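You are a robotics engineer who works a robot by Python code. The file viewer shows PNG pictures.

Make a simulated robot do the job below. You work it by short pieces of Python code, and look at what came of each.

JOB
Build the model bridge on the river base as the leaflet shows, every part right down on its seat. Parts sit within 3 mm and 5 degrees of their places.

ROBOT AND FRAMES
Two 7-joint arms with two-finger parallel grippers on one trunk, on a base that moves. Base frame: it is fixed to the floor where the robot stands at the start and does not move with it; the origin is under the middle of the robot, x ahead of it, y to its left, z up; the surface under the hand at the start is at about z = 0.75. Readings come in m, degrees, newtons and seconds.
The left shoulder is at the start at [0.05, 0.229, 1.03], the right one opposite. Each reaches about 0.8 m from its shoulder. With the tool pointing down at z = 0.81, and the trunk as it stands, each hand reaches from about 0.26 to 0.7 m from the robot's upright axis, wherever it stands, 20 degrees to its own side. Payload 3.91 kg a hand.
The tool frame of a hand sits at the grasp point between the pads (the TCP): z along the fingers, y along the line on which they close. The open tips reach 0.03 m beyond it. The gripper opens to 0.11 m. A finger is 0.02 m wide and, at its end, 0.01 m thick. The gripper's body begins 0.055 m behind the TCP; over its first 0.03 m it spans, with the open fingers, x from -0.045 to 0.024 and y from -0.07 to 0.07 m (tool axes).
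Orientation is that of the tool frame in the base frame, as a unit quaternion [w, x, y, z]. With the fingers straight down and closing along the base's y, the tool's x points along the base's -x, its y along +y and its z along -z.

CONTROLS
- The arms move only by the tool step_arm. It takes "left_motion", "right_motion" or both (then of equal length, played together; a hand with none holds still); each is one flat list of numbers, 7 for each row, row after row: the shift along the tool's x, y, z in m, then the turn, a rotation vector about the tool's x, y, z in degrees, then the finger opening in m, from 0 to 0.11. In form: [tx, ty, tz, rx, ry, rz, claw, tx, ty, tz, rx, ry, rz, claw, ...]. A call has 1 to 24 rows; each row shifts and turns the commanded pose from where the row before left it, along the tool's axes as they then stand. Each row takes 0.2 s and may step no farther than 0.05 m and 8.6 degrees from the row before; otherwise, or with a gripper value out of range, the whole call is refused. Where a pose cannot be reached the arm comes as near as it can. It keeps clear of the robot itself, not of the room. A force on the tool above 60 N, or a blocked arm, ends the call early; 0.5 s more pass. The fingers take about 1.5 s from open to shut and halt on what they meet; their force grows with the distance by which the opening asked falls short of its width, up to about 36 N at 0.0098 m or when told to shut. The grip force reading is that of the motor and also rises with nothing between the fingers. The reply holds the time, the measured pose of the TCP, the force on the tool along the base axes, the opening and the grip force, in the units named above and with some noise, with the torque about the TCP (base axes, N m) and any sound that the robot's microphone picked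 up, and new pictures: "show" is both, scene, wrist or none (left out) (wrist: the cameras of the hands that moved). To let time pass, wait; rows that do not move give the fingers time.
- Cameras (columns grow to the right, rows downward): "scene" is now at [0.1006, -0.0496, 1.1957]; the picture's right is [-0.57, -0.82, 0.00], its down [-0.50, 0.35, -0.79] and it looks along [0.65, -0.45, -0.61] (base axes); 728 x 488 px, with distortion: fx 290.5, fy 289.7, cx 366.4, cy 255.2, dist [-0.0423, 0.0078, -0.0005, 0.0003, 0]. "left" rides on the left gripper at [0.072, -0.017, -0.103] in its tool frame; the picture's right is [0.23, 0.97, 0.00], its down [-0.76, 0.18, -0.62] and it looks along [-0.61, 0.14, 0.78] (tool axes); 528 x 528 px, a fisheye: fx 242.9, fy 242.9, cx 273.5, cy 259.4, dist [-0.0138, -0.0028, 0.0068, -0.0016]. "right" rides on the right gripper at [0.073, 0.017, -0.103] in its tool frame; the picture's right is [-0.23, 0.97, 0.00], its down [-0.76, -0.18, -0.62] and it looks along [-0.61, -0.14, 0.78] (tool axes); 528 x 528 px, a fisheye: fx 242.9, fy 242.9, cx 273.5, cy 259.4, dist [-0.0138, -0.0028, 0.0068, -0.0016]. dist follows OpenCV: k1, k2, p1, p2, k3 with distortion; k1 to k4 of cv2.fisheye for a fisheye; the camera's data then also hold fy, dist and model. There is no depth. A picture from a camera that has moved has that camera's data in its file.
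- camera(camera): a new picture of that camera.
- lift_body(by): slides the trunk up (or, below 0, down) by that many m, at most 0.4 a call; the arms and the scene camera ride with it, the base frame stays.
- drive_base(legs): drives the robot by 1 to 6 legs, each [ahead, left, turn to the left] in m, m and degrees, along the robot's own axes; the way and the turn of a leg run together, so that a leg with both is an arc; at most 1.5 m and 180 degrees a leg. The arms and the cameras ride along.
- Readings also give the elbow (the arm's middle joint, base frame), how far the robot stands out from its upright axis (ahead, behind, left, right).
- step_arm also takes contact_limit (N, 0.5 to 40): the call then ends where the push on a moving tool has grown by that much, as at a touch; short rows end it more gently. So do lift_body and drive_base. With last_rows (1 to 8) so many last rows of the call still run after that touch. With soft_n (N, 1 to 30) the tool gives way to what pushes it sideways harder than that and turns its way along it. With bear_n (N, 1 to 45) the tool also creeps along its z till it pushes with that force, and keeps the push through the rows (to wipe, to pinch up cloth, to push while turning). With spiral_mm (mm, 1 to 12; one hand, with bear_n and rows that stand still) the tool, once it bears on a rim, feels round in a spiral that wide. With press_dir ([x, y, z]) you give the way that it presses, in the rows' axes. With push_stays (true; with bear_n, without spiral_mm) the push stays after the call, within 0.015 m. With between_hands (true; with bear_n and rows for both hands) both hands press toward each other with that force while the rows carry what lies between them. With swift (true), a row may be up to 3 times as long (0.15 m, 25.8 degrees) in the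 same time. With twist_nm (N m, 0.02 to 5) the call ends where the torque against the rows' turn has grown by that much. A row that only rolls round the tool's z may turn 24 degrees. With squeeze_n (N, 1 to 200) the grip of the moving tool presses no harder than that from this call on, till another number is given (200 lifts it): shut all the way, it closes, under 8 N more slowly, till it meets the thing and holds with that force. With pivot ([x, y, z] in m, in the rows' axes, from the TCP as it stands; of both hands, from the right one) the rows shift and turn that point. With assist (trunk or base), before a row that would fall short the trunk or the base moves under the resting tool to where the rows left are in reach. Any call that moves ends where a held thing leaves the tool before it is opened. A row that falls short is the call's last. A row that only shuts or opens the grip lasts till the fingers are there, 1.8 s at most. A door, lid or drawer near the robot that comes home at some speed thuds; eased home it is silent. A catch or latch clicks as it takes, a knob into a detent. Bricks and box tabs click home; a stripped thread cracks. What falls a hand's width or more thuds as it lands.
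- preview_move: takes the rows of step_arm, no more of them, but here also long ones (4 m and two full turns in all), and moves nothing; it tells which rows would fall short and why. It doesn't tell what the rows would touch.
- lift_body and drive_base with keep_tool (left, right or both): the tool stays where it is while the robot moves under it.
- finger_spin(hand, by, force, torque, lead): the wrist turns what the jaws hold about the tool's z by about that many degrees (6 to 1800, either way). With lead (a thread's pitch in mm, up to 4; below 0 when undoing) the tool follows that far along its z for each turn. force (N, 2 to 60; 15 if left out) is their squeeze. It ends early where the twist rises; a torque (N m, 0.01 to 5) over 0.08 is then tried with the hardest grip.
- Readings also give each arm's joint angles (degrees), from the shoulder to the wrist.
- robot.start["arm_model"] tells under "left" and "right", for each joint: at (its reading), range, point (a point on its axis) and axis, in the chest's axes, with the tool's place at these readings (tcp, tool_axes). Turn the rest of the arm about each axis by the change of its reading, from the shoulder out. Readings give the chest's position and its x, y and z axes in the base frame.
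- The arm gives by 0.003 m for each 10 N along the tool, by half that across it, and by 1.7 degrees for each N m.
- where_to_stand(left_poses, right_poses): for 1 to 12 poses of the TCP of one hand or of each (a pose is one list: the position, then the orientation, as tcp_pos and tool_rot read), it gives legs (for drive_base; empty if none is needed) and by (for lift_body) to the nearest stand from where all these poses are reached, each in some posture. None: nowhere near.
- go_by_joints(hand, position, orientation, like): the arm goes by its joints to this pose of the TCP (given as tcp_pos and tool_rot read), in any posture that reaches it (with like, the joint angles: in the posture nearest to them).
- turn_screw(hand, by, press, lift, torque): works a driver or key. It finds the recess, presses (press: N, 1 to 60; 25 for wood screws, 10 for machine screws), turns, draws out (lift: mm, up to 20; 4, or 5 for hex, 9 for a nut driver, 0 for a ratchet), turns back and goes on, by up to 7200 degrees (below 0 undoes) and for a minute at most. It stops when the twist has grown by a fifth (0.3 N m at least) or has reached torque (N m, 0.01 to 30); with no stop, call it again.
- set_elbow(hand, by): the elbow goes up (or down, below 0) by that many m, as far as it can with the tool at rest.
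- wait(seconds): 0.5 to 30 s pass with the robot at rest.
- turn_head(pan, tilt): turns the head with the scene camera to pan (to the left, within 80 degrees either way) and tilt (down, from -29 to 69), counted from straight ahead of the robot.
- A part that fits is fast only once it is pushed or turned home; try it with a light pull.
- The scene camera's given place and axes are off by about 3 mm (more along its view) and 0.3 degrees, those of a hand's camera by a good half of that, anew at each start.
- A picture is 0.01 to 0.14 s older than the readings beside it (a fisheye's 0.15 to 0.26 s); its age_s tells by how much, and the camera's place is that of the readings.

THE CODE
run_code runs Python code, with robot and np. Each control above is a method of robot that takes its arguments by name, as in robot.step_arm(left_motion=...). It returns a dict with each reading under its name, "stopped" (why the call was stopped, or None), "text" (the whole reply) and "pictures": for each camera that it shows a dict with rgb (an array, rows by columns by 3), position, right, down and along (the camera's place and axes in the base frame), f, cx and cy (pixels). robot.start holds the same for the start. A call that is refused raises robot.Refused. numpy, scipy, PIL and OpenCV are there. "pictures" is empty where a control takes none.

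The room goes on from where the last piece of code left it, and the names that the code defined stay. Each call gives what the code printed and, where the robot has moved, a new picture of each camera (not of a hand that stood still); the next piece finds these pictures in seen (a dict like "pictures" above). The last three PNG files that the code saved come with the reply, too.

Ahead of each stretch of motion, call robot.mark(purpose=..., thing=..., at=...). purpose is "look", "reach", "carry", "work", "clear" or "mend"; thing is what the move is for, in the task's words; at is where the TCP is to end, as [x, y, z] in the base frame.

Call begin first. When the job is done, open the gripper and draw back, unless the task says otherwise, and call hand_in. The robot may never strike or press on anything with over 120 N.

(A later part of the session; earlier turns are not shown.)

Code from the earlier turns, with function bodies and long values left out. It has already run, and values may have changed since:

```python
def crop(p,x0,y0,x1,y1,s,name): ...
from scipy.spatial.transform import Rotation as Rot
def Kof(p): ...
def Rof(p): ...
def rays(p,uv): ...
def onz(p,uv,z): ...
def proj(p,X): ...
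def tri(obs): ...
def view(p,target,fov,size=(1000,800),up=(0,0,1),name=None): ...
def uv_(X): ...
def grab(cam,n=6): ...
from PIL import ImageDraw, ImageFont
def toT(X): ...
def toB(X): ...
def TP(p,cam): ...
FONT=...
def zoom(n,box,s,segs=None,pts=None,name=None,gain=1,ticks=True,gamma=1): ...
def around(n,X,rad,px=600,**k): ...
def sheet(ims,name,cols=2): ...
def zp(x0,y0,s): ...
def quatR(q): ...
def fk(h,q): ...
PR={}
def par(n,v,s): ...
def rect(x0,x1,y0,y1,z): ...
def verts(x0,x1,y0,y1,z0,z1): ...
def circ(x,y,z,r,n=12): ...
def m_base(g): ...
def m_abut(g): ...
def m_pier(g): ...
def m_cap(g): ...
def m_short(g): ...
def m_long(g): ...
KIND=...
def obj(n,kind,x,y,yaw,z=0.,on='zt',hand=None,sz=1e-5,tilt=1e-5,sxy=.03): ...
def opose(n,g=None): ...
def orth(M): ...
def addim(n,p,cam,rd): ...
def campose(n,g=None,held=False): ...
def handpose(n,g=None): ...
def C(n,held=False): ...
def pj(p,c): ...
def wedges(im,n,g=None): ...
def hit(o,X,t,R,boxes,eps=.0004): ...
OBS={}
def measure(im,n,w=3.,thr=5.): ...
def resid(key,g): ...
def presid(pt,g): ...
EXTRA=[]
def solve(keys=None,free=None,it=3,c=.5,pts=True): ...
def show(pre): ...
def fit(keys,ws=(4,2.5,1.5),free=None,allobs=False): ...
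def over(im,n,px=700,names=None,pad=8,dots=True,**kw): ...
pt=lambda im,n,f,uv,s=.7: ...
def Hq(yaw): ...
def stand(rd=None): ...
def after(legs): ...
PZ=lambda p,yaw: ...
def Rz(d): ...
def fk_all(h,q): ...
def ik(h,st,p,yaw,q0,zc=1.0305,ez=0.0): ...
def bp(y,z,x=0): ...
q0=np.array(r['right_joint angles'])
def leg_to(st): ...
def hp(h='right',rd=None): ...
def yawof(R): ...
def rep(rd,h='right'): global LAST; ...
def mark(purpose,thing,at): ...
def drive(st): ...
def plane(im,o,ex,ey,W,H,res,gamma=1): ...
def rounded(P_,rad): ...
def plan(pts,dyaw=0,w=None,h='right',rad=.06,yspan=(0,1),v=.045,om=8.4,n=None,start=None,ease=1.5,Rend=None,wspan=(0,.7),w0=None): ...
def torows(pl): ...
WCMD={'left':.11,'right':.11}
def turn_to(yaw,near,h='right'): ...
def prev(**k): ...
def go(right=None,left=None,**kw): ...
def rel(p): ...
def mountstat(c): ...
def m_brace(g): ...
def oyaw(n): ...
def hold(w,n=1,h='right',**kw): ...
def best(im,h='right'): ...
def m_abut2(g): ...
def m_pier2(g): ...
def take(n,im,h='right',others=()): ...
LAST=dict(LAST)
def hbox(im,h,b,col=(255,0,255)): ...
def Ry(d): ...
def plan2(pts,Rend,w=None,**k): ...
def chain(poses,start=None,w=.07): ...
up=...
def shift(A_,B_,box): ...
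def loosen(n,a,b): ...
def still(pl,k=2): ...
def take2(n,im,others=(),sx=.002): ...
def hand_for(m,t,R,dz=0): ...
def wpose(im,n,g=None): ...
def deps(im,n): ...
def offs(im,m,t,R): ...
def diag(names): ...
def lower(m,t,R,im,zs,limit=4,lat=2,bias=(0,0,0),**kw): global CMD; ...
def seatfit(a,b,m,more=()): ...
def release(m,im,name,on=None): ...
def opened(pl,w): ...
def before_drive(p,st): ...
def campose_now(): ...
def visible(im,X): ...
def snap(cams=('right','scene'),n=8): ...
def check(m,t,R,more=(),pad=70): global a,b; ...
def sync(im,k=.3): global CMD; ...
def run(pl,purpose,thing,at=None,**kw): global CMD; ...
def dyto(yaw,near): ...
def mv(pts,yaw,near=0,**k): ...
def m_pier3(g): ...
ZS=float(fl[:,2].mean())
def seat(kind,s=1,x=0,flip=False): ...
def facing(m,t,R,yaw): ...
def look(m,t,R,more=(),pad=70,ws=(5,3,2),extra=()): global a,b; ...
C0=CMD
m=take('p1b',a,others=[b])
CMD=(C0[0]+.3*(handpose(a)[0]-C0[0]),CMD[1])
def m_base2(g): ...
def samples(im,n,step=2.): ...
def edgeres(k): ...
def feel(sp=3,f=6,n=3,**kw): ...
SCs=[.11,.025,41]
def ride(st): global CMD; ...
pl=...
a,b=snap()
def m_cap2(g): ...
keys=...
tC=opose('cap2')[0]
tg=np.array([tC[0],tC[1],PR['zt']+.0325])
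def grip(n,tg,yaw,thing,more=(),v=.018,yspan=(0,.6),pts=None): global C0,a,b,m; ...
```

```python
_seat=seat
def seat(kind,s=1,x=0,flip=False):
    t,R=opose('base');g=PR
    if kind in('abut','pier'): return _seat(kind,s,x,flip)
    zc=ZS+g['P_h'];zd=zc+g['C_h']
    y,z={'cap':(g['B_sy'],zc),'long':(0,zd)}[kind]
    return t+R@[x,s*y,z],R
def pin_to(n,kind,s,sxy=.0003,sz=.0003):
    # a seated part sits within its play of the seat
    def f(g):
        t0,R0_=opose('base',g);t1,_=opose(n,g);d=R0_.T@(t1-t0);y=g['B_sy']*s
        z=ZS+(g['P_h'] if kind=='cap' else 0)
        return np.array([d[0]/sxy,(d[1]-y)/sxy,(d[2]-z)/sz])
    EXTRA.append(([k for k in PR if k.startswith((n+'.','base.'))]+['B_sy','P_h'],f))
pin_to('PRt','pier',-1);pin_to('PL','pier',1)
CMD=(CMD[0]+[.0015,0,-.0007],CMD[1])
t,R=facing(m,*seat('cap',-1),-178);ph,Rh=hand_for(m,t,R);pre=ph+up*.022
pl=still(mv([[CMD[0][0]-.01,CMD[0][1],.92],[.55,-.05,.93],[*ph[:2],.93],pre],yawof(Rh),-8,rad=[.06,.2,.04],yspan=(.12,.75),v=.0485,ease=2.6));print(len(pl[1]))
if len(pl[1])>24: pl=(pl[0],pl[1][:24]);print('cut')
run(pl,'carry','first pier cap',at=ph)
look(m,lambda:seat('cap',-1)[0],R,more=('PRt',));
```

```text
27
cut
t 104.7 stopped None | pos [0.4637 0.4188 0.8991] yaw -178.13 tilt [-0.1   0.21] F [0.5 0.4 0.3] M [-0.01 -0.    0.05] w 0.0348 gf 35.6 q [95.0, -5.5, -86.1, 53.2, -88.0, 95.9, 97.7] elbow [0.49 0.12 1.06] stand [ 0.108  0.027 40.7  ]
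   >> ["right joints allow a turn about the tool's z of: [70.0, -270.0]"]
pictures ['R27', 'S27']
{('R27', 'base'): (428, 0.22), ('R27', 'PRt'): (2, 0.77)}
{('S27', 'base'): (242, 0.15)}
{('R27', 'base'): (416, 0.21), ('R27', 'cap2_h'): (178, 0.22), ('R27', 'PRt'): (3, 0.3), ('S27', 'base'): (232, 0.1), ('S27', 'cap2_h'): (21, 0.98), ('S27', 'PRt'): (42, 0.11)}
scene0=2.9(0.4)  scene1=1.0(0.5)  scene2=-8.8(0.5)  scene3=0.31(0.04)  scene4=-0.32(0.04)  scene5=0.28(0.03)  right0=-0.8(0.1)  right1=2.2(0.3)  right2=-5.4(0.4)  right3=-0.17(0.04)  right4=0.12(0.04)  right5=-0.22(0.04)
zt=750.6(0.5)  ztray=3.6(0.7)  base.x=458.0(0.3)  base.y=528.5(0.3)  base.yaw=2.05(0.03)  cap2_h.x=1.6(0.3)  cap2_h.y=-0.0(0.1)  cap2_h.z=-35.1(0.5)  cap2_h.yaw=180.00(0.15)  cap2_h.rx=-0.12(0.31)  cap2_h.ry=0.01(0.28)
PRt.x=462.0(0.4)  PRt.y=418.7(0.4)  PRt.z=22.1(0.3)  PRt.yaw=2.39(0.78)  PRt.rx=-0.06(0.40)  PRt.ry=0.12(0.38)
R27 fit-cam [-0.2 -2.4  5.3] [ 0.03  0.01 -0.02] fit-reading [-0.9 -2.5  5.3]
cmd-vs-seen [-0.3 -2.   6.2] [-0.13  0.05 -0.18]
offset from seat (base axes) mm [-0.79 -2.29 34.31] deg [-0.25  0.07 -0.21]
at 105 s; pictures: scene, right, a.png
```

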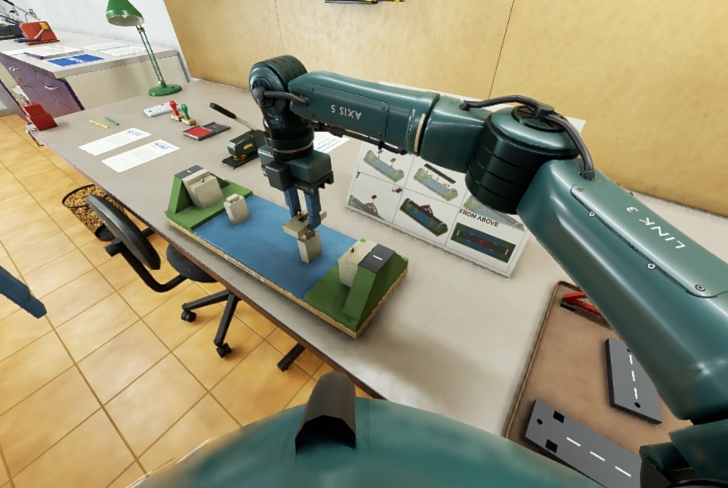

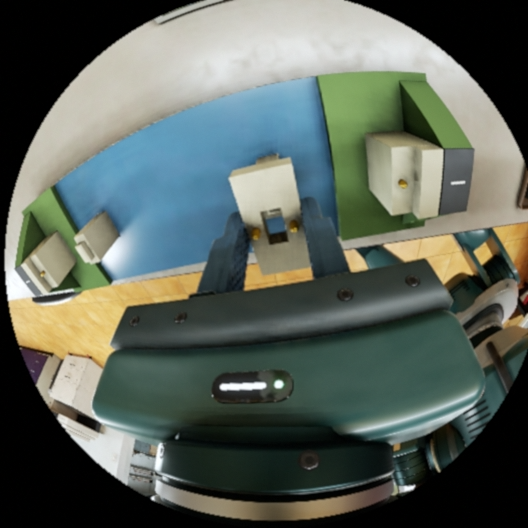

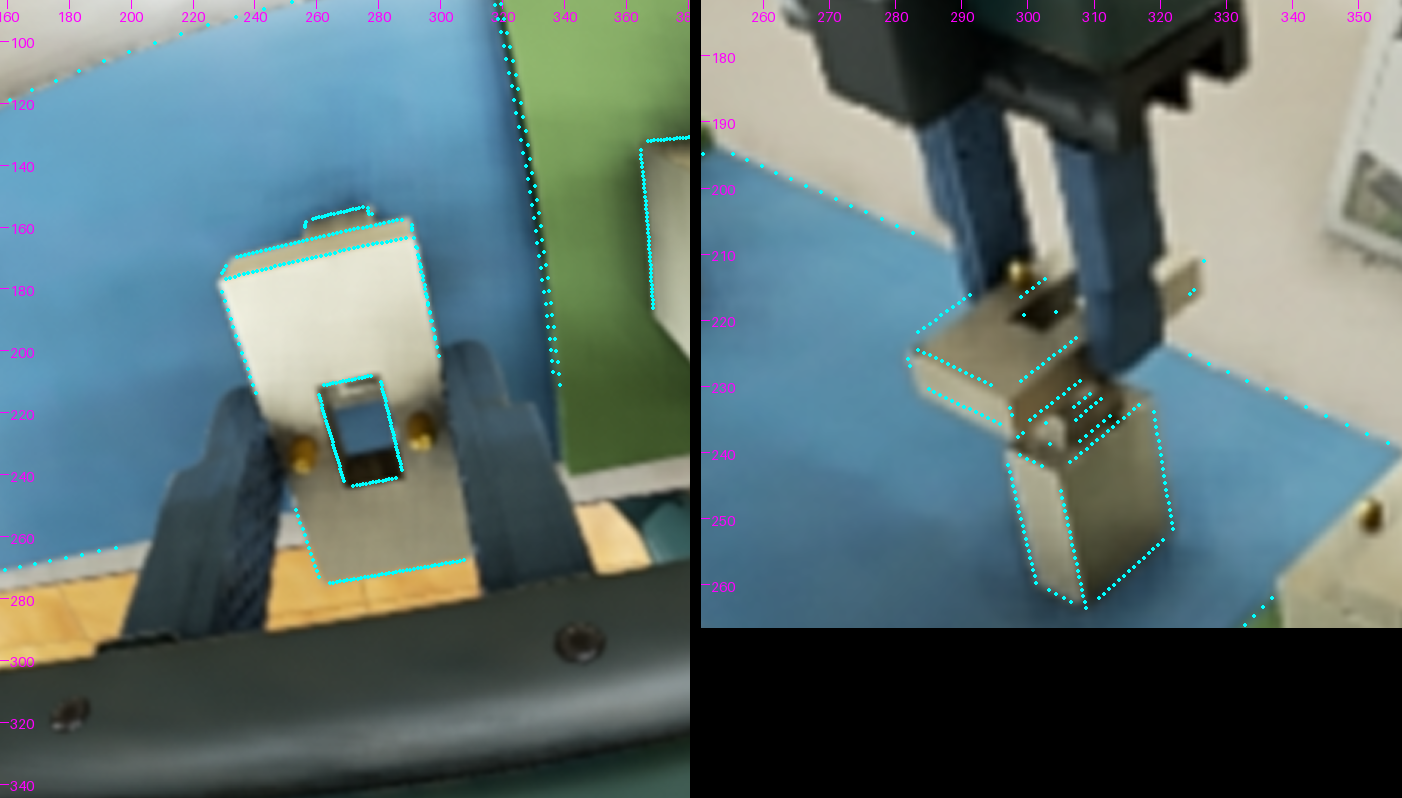

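```python
loosen(a,.008,.5);OBS.pop((b,m),None);solve(it=2);show(m)
p_,R_=campose_now();CMD=(p_,CMD[1])
t=seat('cap',-1)[0];ph,Rh=hand_for(m,t,R)
run(still(mv([ph+up*.017],yawof(Rh),0,v=.006,ease=1)),'carry','first pier cap',at=ph)
look(m,lambda:seat('cap',-1)[0],R,more=('PRt','AR','PL'),ws=(3,2));
```

```text
cap2_h.x=1.2(0.3)  cap2_h.y=0.0(0.1)  cap2_h.z=-34.5(0.6)  cap2_h.yaw=180.00(0.15)  cap2_h.rx=-0.18(0.31)  cap2_h.ry=0.02(0.28)
t 106.0 stopped None | pos [0.4672 0.4189 0.8857] yaw -178.13 tilt [-0.1   0.21] F [ 0.3 -0.7 -0.1] M [-0.02  0.03  0.01] w 0.0348 gf 35.7 q [93.8, -5.3, -86.7, 53.3, -88.6, 94.7, 97.4] elbow [0.5  0.12 1.05] stand [ 0.108  0.027 40.7  ]
   >> ["right joints allow a turn about the tool's z of: [70.0, -270.0]"]
pictures ['R28', 'S28']
{('R28', 'base'): (416, 0.24), ('R28', 'AR'): (202, 0.25), ('R28', 'PL'): (86, 0.35)}
{('S28', 'base'): (239, 0.15)}
{('R28', 'base'): (404, 0.17), ('R28', 'cap2_h'): (178, 0.14), ('R28', 'AR'): (204, 0.2), ('R28', 'PL'): (85, 0.25), ('S28', 'base'): (225, 0.1), ('S28', 'cap2_h'): (32, 0.16), ('S28', 'PRt'): (29, 0.07), ('S28', 'AR'): (49, 0.1), ('S28', 'PL'): (43, 0.11)}
scene0=3.2(0.4)  scene1=0.9(0.5)  scene2=-9.1(0.5)  scene3=0.30(0.04)  scene4=-0.34(0.04)  scene5=0.28(0.03)  right0=-0.8(0.1)  right1=2.2(0.3)  right2=-5.3(0.4)  right3=-0.18(0.04)  right4=0.11(0.04)  right5=-0.24(0.04)
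zt=750.7(0.5)  ztray=3.7(0.8)  base.x=458.0(0.3)  base.y=528.4(0.3)  base.yaw=2.05(0.03)  cap2_h.x=0.9(0.2)  cap2_h.y=0.1(0.1)  cap2_h.z=-34.3(0.5)  cap2_h.yaw=180.04(0.13)  cap2_h.rx=-0.21(0.28)  cap2_h.ry=-0.11(0.25)
PRt.x=461.9(0.3)  PRt.y=418.6(0.4)  PRt.z=22.1(0.3)  PRt.yaw=2.54(0.65)  PRt.rx=-0.18(0.38)  PRt.ry=0.17(0.37)
AR.x=465.7(0.3)  AR.y=303.9(0.4)  AR.z=29.9(0.3)  AR.yaw=-177.93(0.19)  AR.rx=-0.01(0.22)  AR.ry=0.09(0.18)
PL.x=454.2(0.4)  PL.y=638.4(0.4)  PL.z=21.9(0.2)  PL.yaw=-178.39(0.62)  PL.rx=-0.34(0.30)  PL.ry=-0.04(0.27)
R28 fit-cam [ 0.4 -0.4 -1.2] [0.15 0.   0.06] fit-reading [-3.  -0.6  0.9]
cmd-vs-seen [ 1.1 -0.1  0. ] [ 0.02  0.02 -0.12]
offset from seat (base axes) mm [ 1.36 -0.29 17.27] deg [-0.19 -0.09 -0.08]
at 106 s; pictures: scene, right, a.png
```

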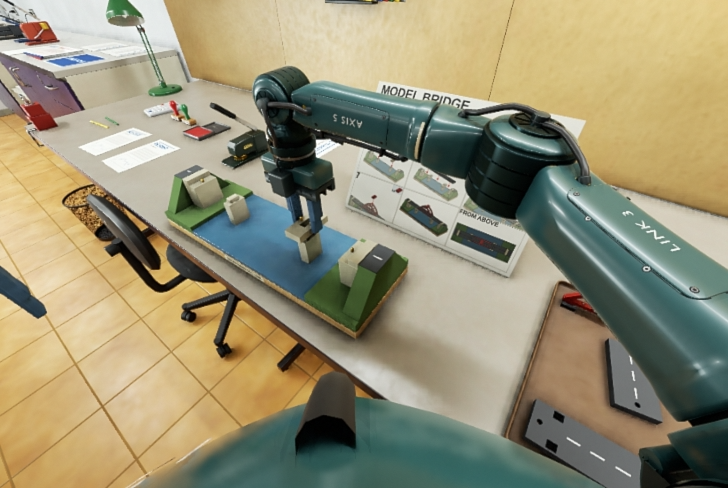

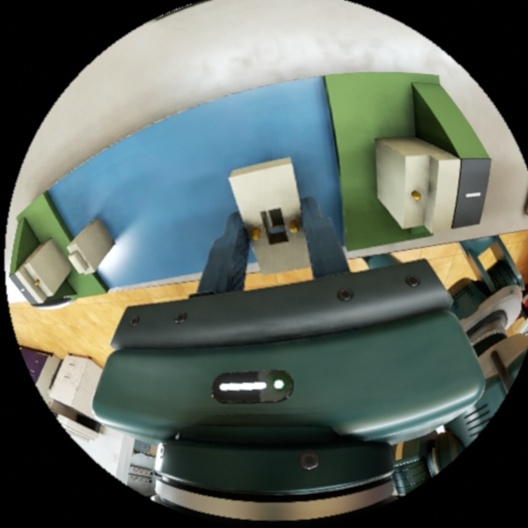

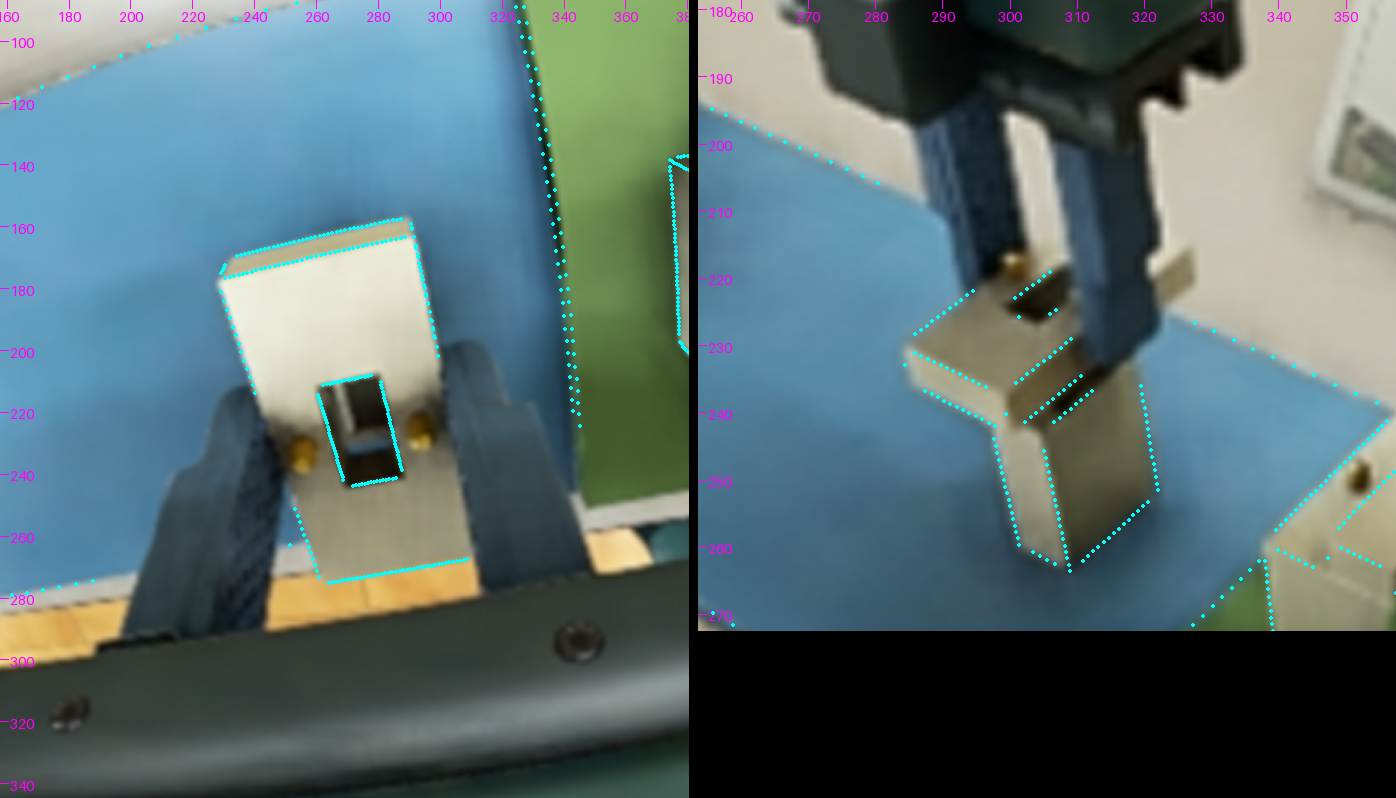

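```python
def lower(m,t,R,im,zs,limit=5,lat=2,bias=(0,0,0),dead=.35,gain=.85,**kw):
    global CMD
    pn,Rn=handpose(im);to,Ro=wpose(im,m);rv=Rot.from_matrix(R@Ro.T).as_rotvec();rv=np.where(np.abs(rv)>np.radians([dead,dead,.12]),rv*.8,0)
    dR=Rot.from_rotvec(rv).as_matrix();d=(t-to)*[gain,gain,1]+np.array(bias)+(to-pn)-dR@(to-pn);out=[];z0=-d[2]
    for i,z in enumerate(zs):
        f=min(1,(i+1)/lat);out.append((CMD[0]+[d[0]*f,d[1]*f,z-z0],Rot.from_rotvec(rv*f).as_matrix()@CMD[1],WCMD['right']))
    print('corr',(d*1000).round(2),np.degrees(rv).round(2),'rows',len(out))
    rd=go(right=(CMD,out),contact_limit=limit,**kw);CMD=out[-1][:2];return rd
t=seat('cap',-1)[0]
rd=lower(m,t,R,a,[.0155,.0135,*np.arange(.0118,-.0035,-.0016)],limit=6)
check(m,t,R,more=('PRt','AR'));
```

```text
corr [ -1.17   0.21 -17.27] [0. 0. 0.] rows 12
t 108.6 stopped None | pos [0.4672 0.4181 0.8684] yaw -178.13 tilt [-0.05  0.1 ] F [0.7 0.3 6.7] M [-0.01 -0.02  0.  ] w 0.0348 gf 36.6 q [92.2, -5.0, -87.6, 54.3, -89.5, 93.1, 98.0] elbow [0.5  0.12 1.04] stand [ 0.108  0.027 40.7  ]
   >> ["right joints allow a turn about the tool's z of: [70.0, -270.0]"]
pictures ['R29', 'S29']
{('R29', 'base'): (399, 0.17), ('S29', 'base'): (211, 0.11), ('S29', 'cap2_h'): (33, 0.07), ('R29', 'cap2_h'): (179, 0.15), ('R29', 'AR'): (240, 0.26), ('S29', 'PRt'): (17, 0.09), ('S29', 'AR'): (47, 0.11)}
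R29 fit-cam [-0.9 -0.3 -0.8] [0.12 0.01 0.  ] fit-reading [-4.3 -0.2  1.2]
offset from seat (base axes) mm [-0.   -0.68  0.33] deg [-0.12 -0.13 -0.06]
at 109 s; pictures: scene, right, a.png
```

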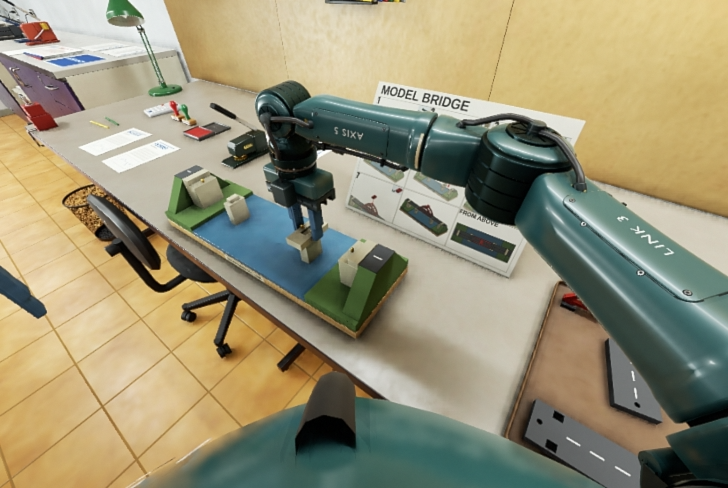

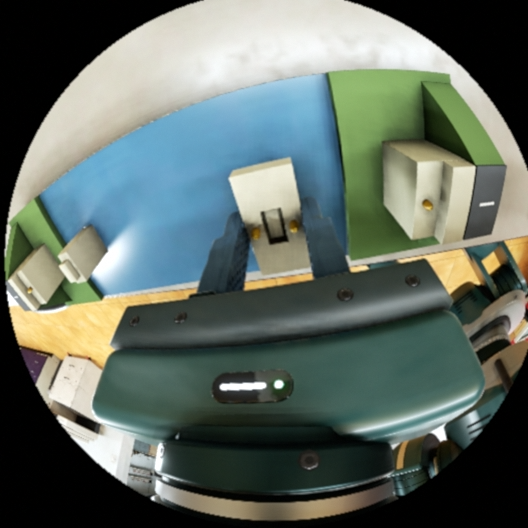

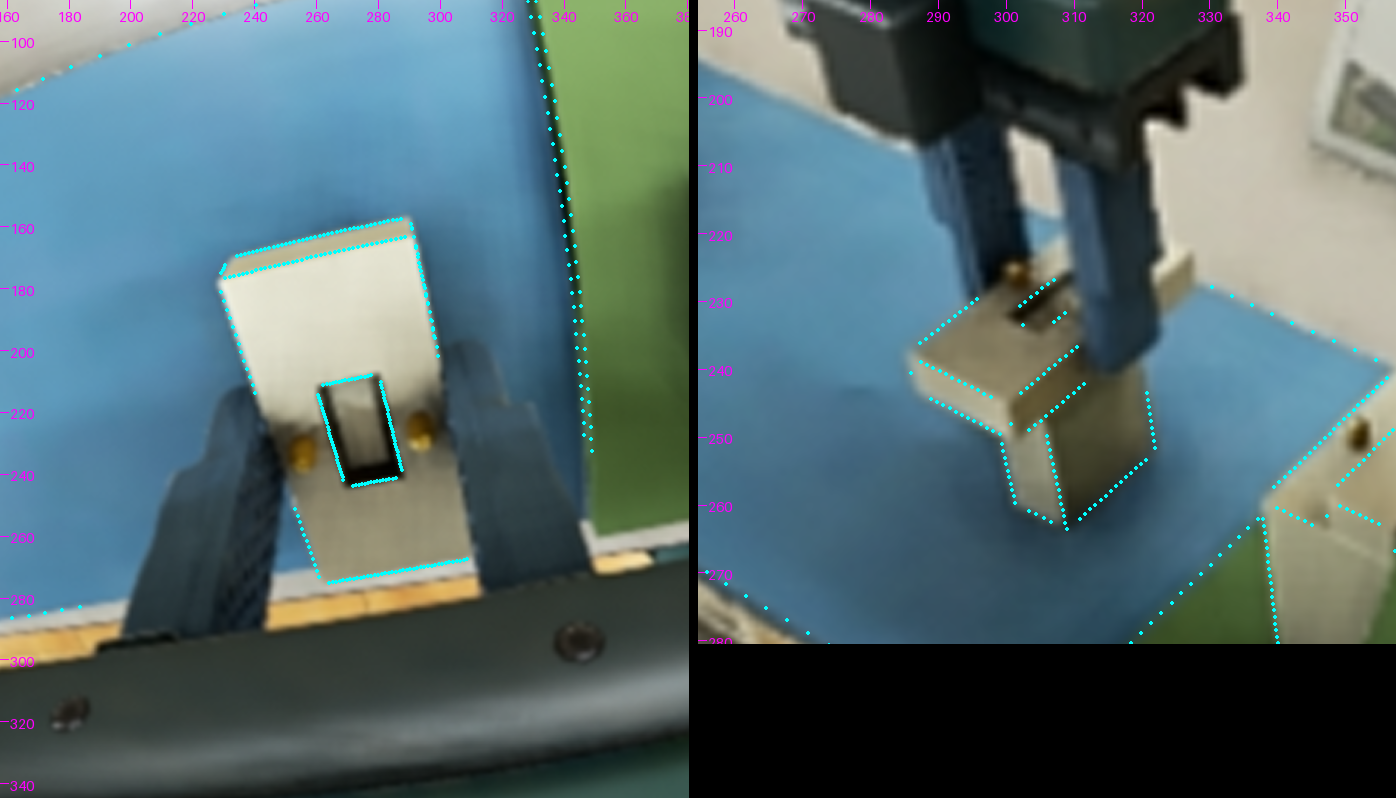

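```python
release(m,a,'CR');pin_to('CR','cap',-1,sxy=.0006)
CMD=(np.r_[handpose(a)[0][:2],CMD[0][2]],CMD[1])
run(opened(plan2([CMD[0]+[0,0,.036],CMD[0]+[.005,-.03,.052]],CMD[1],w=.06,start=CMD,v=.035,ease=1,rad=.02),.06),'clear','first pier cap')
tC=opose('cap1')[0]
pl=still(mv([[.56,.0,.925],[tC[0]+.002,tC[1],.90],[tC[0]+.002,tC[1],.832]],oyaw('cap1')-180,53,w=.06,rad=[.2,.05],yspan=(.1,.85),v=.0485,ease=2.6));print(len(pl[1]))
run(pl,'reach','second pier cap',at=[tC[0],tC[1],.787])
def aim(n,more=(),smore=(),pad=30):
    global a,b
    a,b=snap()
    fit([(a,o) for o in (n,*more)],(5,3,2),free=lambda k:k.startswith((a+'~',)))
    fit([(b,'base')],(3,2),free=lambda k:k.startswith(b+'~'))
    fit([(a,o) for o in (n,*more)]+[(b,o) for o in ('base',*smore)],(2,1.5,1.2),allobs=True)
    for p_ in (('zt',),n+'.',*[o+'.' for o in (*more,*smore)]): show(p_)
    diag([a]);sync(a)
    sheet([over(a,n,800,pad=pad,names=[n,*more])]+[over(b,o,600,pad=20) for o in smore[:1]],'a.png')
aim('cap1',more=('s1','s2'),smore=('CR','PRt'))
```

```text
t 110.9 stopped None | pos [0.4705 0.3876 0.9179] yaw -178.13 tilt [-0.05  0.1 ] F [ 0.1 -0.5 -0.3] M [0.03 0.04 0.01] w 0.0596 gf 0.1 q [96.5, 1.4, -84.8, 63.7, -86.6, 97.6, 101.5] elbow [0.52 0.09 1.07] stand [ 0.108  0.027 40.7  ]
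   >> ["right joints allow a turn about the tool's z of: [70.0, -270.0]"]
21
t 115.1 stopped None | pos [ 0.5538 -0.3419  0.8304] yaw -125.16 tilt [0. 0.] F [0.4 0.2 0.3] M [-0.01 -0.    0.01] w 0.0596 gf 0.0 q [90.8, 139.8, -91.6, 119.2, -91.0, 89.4, -34.9] elbow [ 0.26 -0.43  1.02] stand [ 0.108  0.027 40.7  ]
   >> ["right joints allow a turn about the tool's z of: [210.0, -130.0]"]
pictures ['R30', 'S30']
{('R30', 'cap1'): (218, 0.11), ('R30', 's1'): (37, 0.27), ('R30', 's2'): (40, 0.06)}
{('S30', 'base'): (250, 0.09)}
{('R30', 'cap1'): (218, 0.11), ('R30', 's1'): (37, 0.16), ('R30', 's2'): (39, 0.14), ('S30', 'base'): (248, 0.08), ('S30', 'CR'): (69, 0.05), ('S30', 'PRt'): (21, 0.07)}
zt=750.7(0.5)  ztray=3.7(0.4)
cap1.x=549.2(0.5)  cap1.y=-342.7(0.5)  cap1.yaw=55.20(0.21)
s1.x=560.1(0.4)  s1.y=-133.9(0.4)  s1.yaw=-80.66(0.13)
s2.x=434.0(0.5)  s2.y=-359.3(0.5)  s2.yaw=76.12(0.17)
CR.x=462.0(0.4)  CR.y=418.5(0.5)  CR.z=84.3(0.3)  CR.yaw=2.14(0.71)  CR.rx=0.29(0.75)  CR.ry=0.14(0.57)
PRt.x=462.0(0.3)  PRt.y=418.6(0.3)  PRt.z=22.1(0.3)  PRt.yaw=2.47(0.56)  PRt.rx=-0.17(0.37)  PRt.ry=0.19(0.36)
R30 fit-cam [ 0.5 -0.3 -0.7] [ 0.06 -0.03  0.06] fit-reading [-2.   0.3 -1.9]
cmd-vs-seen [ 0.6  1.3 -3.5] [ 0.1  -0.   -0.18]
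at 115 s; pictures: scene, right, a.png
```

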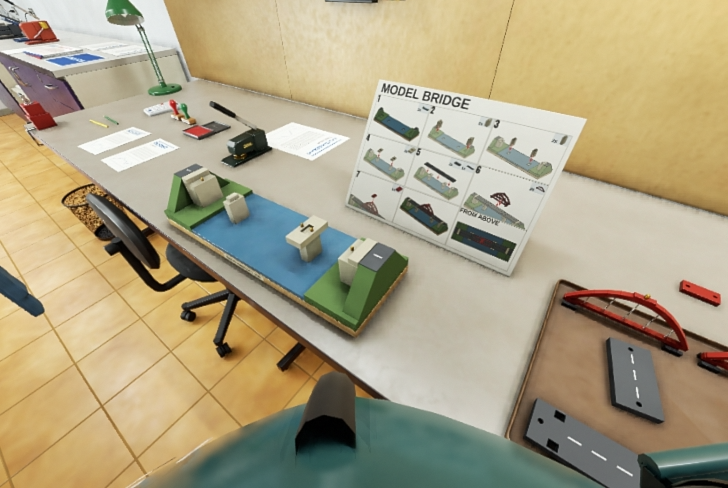

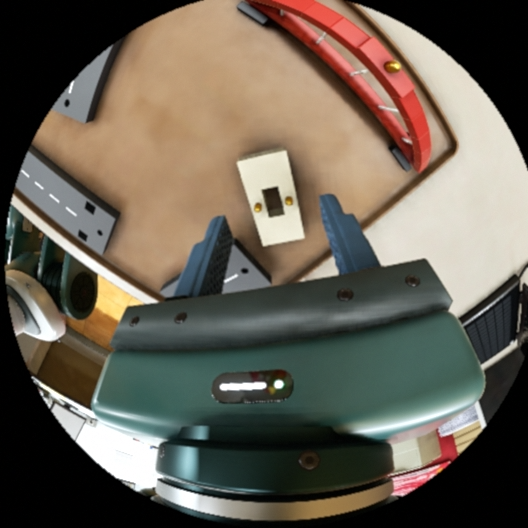

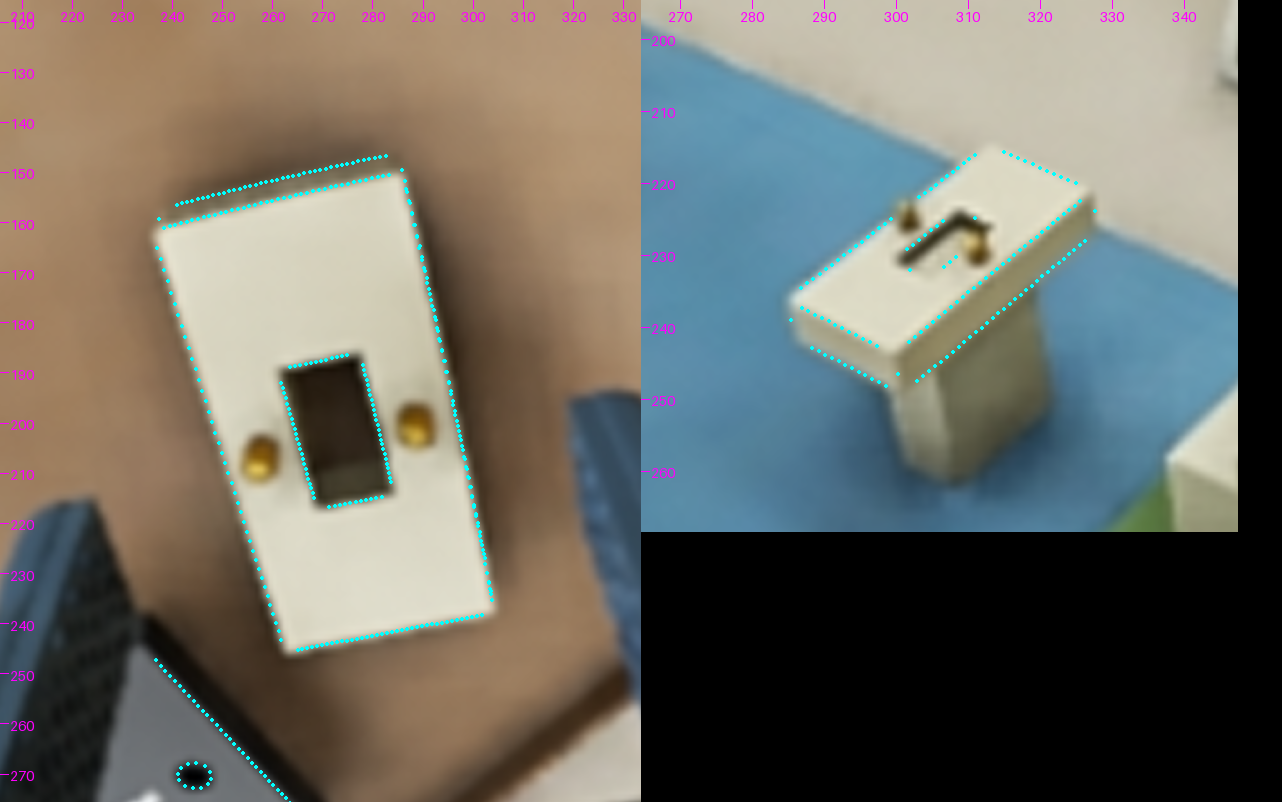

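```python
tC=opose('cap1')[0];tg=np.array([tC[0],tC[1],tC[2]+.0315])
grip('cap1',tg,oyaw('cap1')-180,'second pier cap',more=('s1','s2'))
zoom('R30',(225,0,450,190),6,name='b.png',gamma=.7);zoom(a,(225,0,480,220),5.5,name='c.png',gamma=.7);
```

```text
t 116.6 stopped None | pos [ 0.5526 -0.3441  0.7867] yaw -124.58 tilt [0.07 0.09] F [ 0.5  0.3 -0.2] M [ 0.   -0.01  0.01] w 0.0596 gf 0.1 q [91.9, 139.7, -100.5, 118.3, -95.7, 82.6, -35.7] elbow [ 0.26 -0.42  1.02] stand [ 0.108  0.027 40.7  ]
   >> ["right joints allow a turn about the tool's z of: [210.0, -130.0]"]
t 117.3 stopped None | pos [ 0.5526 -0.3441  0.7866] yaw -124.58 tilt [0.07 0.09] F [-0.3 -0.4  1. ] M [-0.02 -0.01  0.02] w 0.0349 gf 35.7 q [91.8, 139.7, -100.4, 118.3, -95.7, 82.6, -35.7] elbow [ 0.26 -0.42  1.02] stand [ 0.108  0.027 40.7  ]
   >> ["right joints allow a turn about the tool's z of: [210.0, -130.0]"]
pictures ['R31', 'S31']
{('R31', 's1'): (1, 0.0)}
{('R31', 'cap1_h'): (182, 0.1)}
{('R31', 'cap1_h'): (181, 0.1), ('R31', 's1'): (1, 0.0)}
cap1_h.x=-0.4(0.3)  cap1_h.y=0.1(0.1)  cap1_h.z=-32.5(0.5)  cap1_h.yaw=179.89(0.17)  cap1_h.rx=-0.11(0.33)  cap1_h.ry=0.09(0.28)
R31 fit-cam [ 0. -0. -0.] [-0. -0.  0.] fit-reading [-1.9  0.4  0.4]
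cmd-vs-seen [ 1.6 -1.   1. ] [-0.01  0.09  0.08]
at 117 s; pictures: scene, right, a.png, b.png, c.png
```

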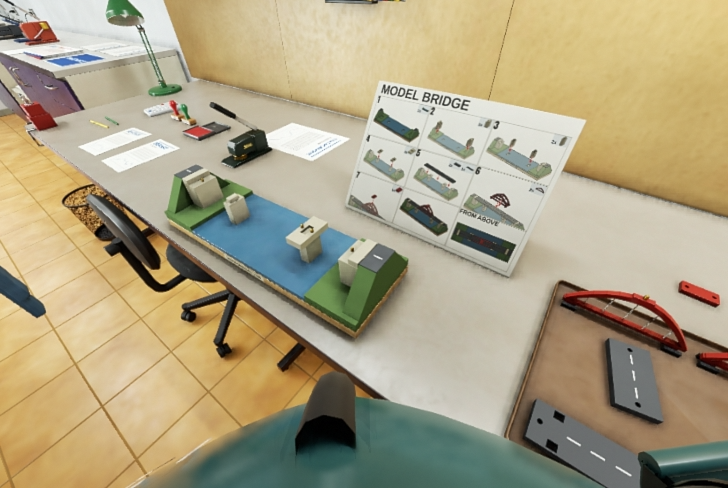

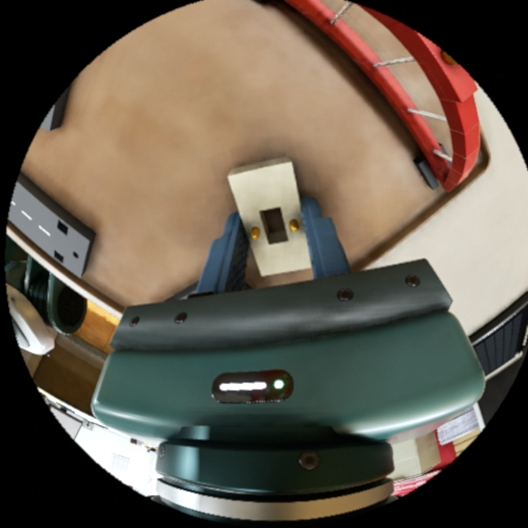

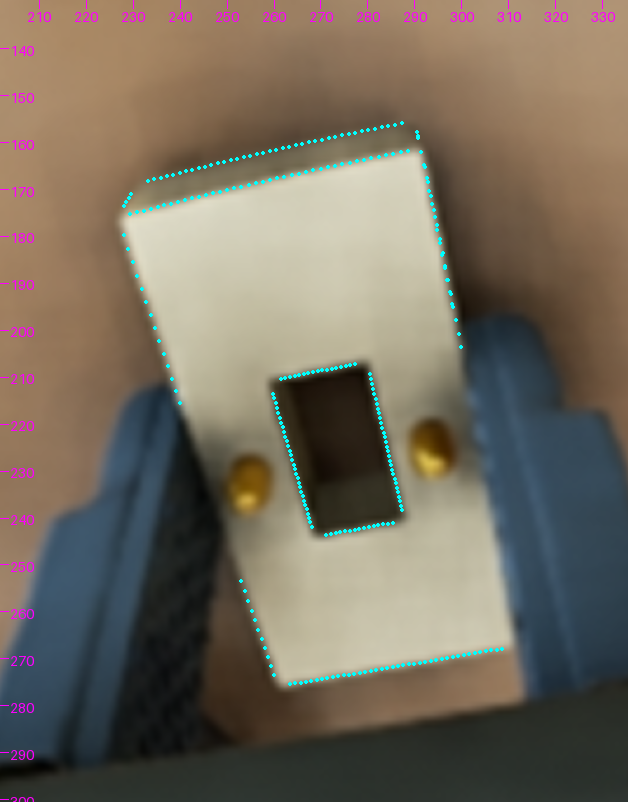

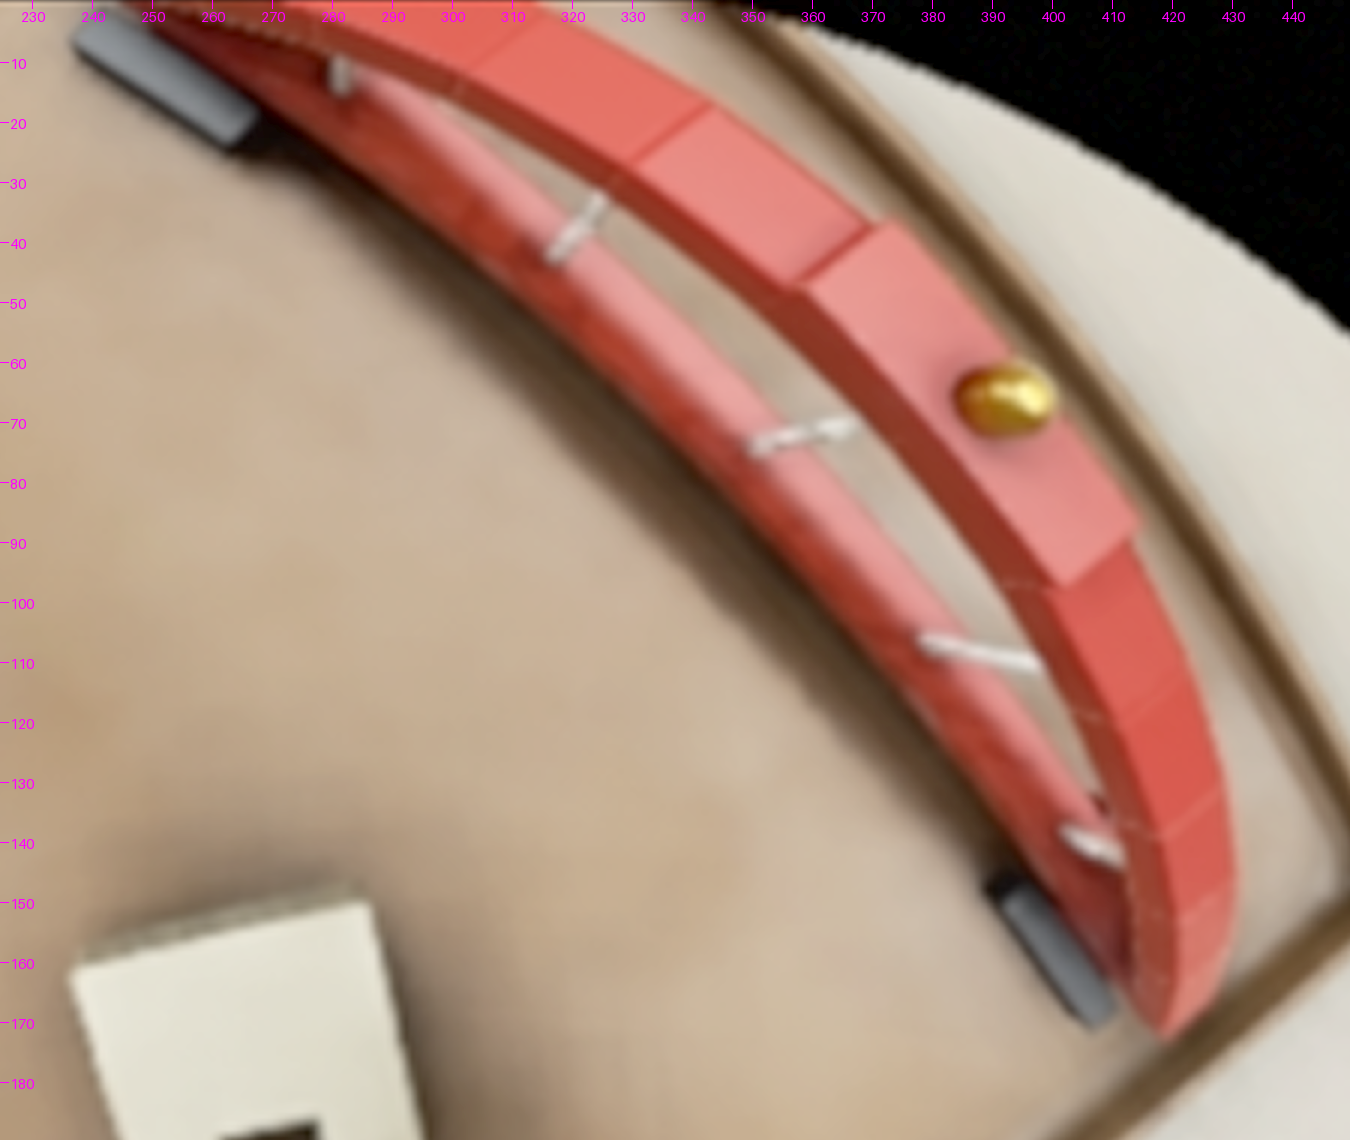

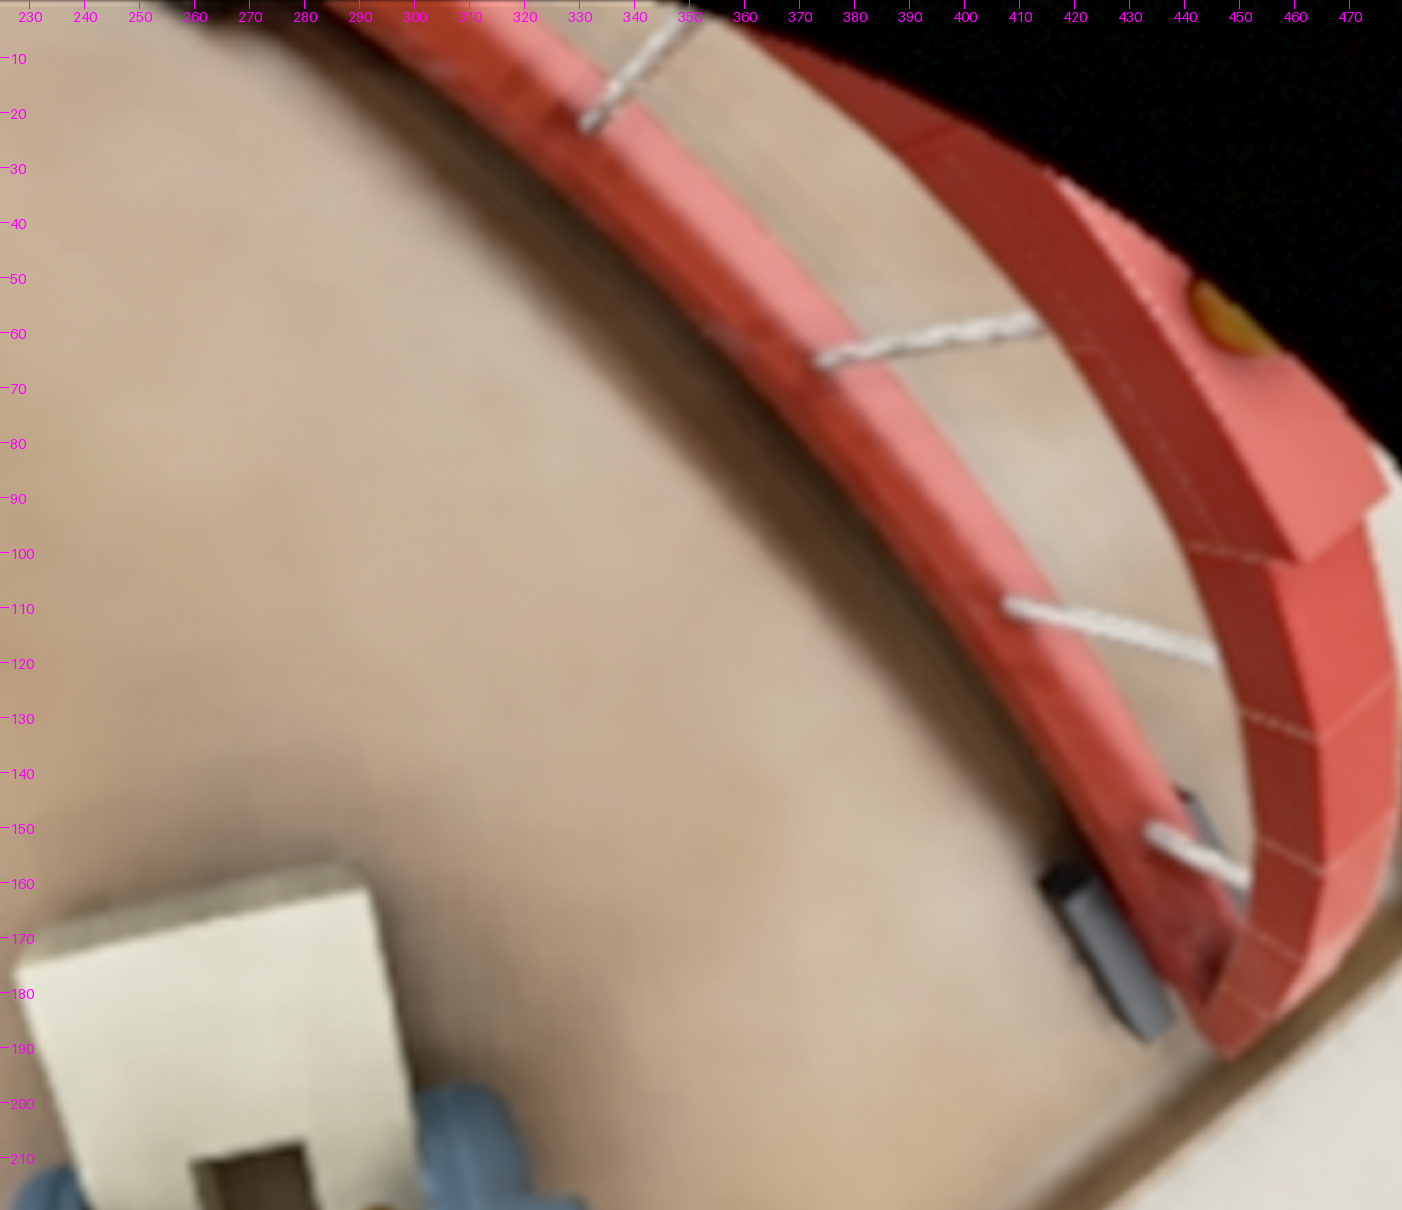

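```python
def ortho(im,x0,x1,y0,y1,z,res,gamma=.7):
    I_=plane(im,[x1,y1,z],(0,-1,0),(-1,0,0),y1-y0,x1-x0,res,gamma);d=ImageDraw.Draw(I_)
    for x in np.arange(np.ceil(x0*100),x1*100): Y=(x1-x/100)/res;d.line([0,Y,12,Y],fill=(255,0,255));d.text((14,Y-7),str(int(x*10)),fill=(255,0,255),font=FONT)
    for y in np.arange(np.ceil(y0*100),y1*100): X=(y1-y/100)/res;d.line([X,0,X,12],fill=(255,0,255));d.text((X-14,12),str(int(y*10)),fill=(255,0,255),font=FONT) if int(y)%2==0 else None
    return I_
sheet([ortho(i,.355,.41,-.2,.02,.7654,.00016) for i in ('R17','R2','R20','S30')],'a.png',1)
sheet([ortho(i,.38,.52,-.44,-.36,.7654,.00018) for i in ('R30','R2','S2')],'b.png',3)
print([C(i)['position'] for i in ('R17','R2','R20','S30','R30','S2')])
```

```text
[array([ 0.419 , -0.0781,  0.9221]), array([ 0.4158, -0.0292,  1.063 ]), array([0.5514, 0.1021, 0.9251]), array([0.1928, 0.0863, 1.1864]), array([ 0.6088, -0.2902,  0.937 ]), array([0.101 , 0.0252, 1.1907])]
at 117 s; pictures: a.png, b.png
```

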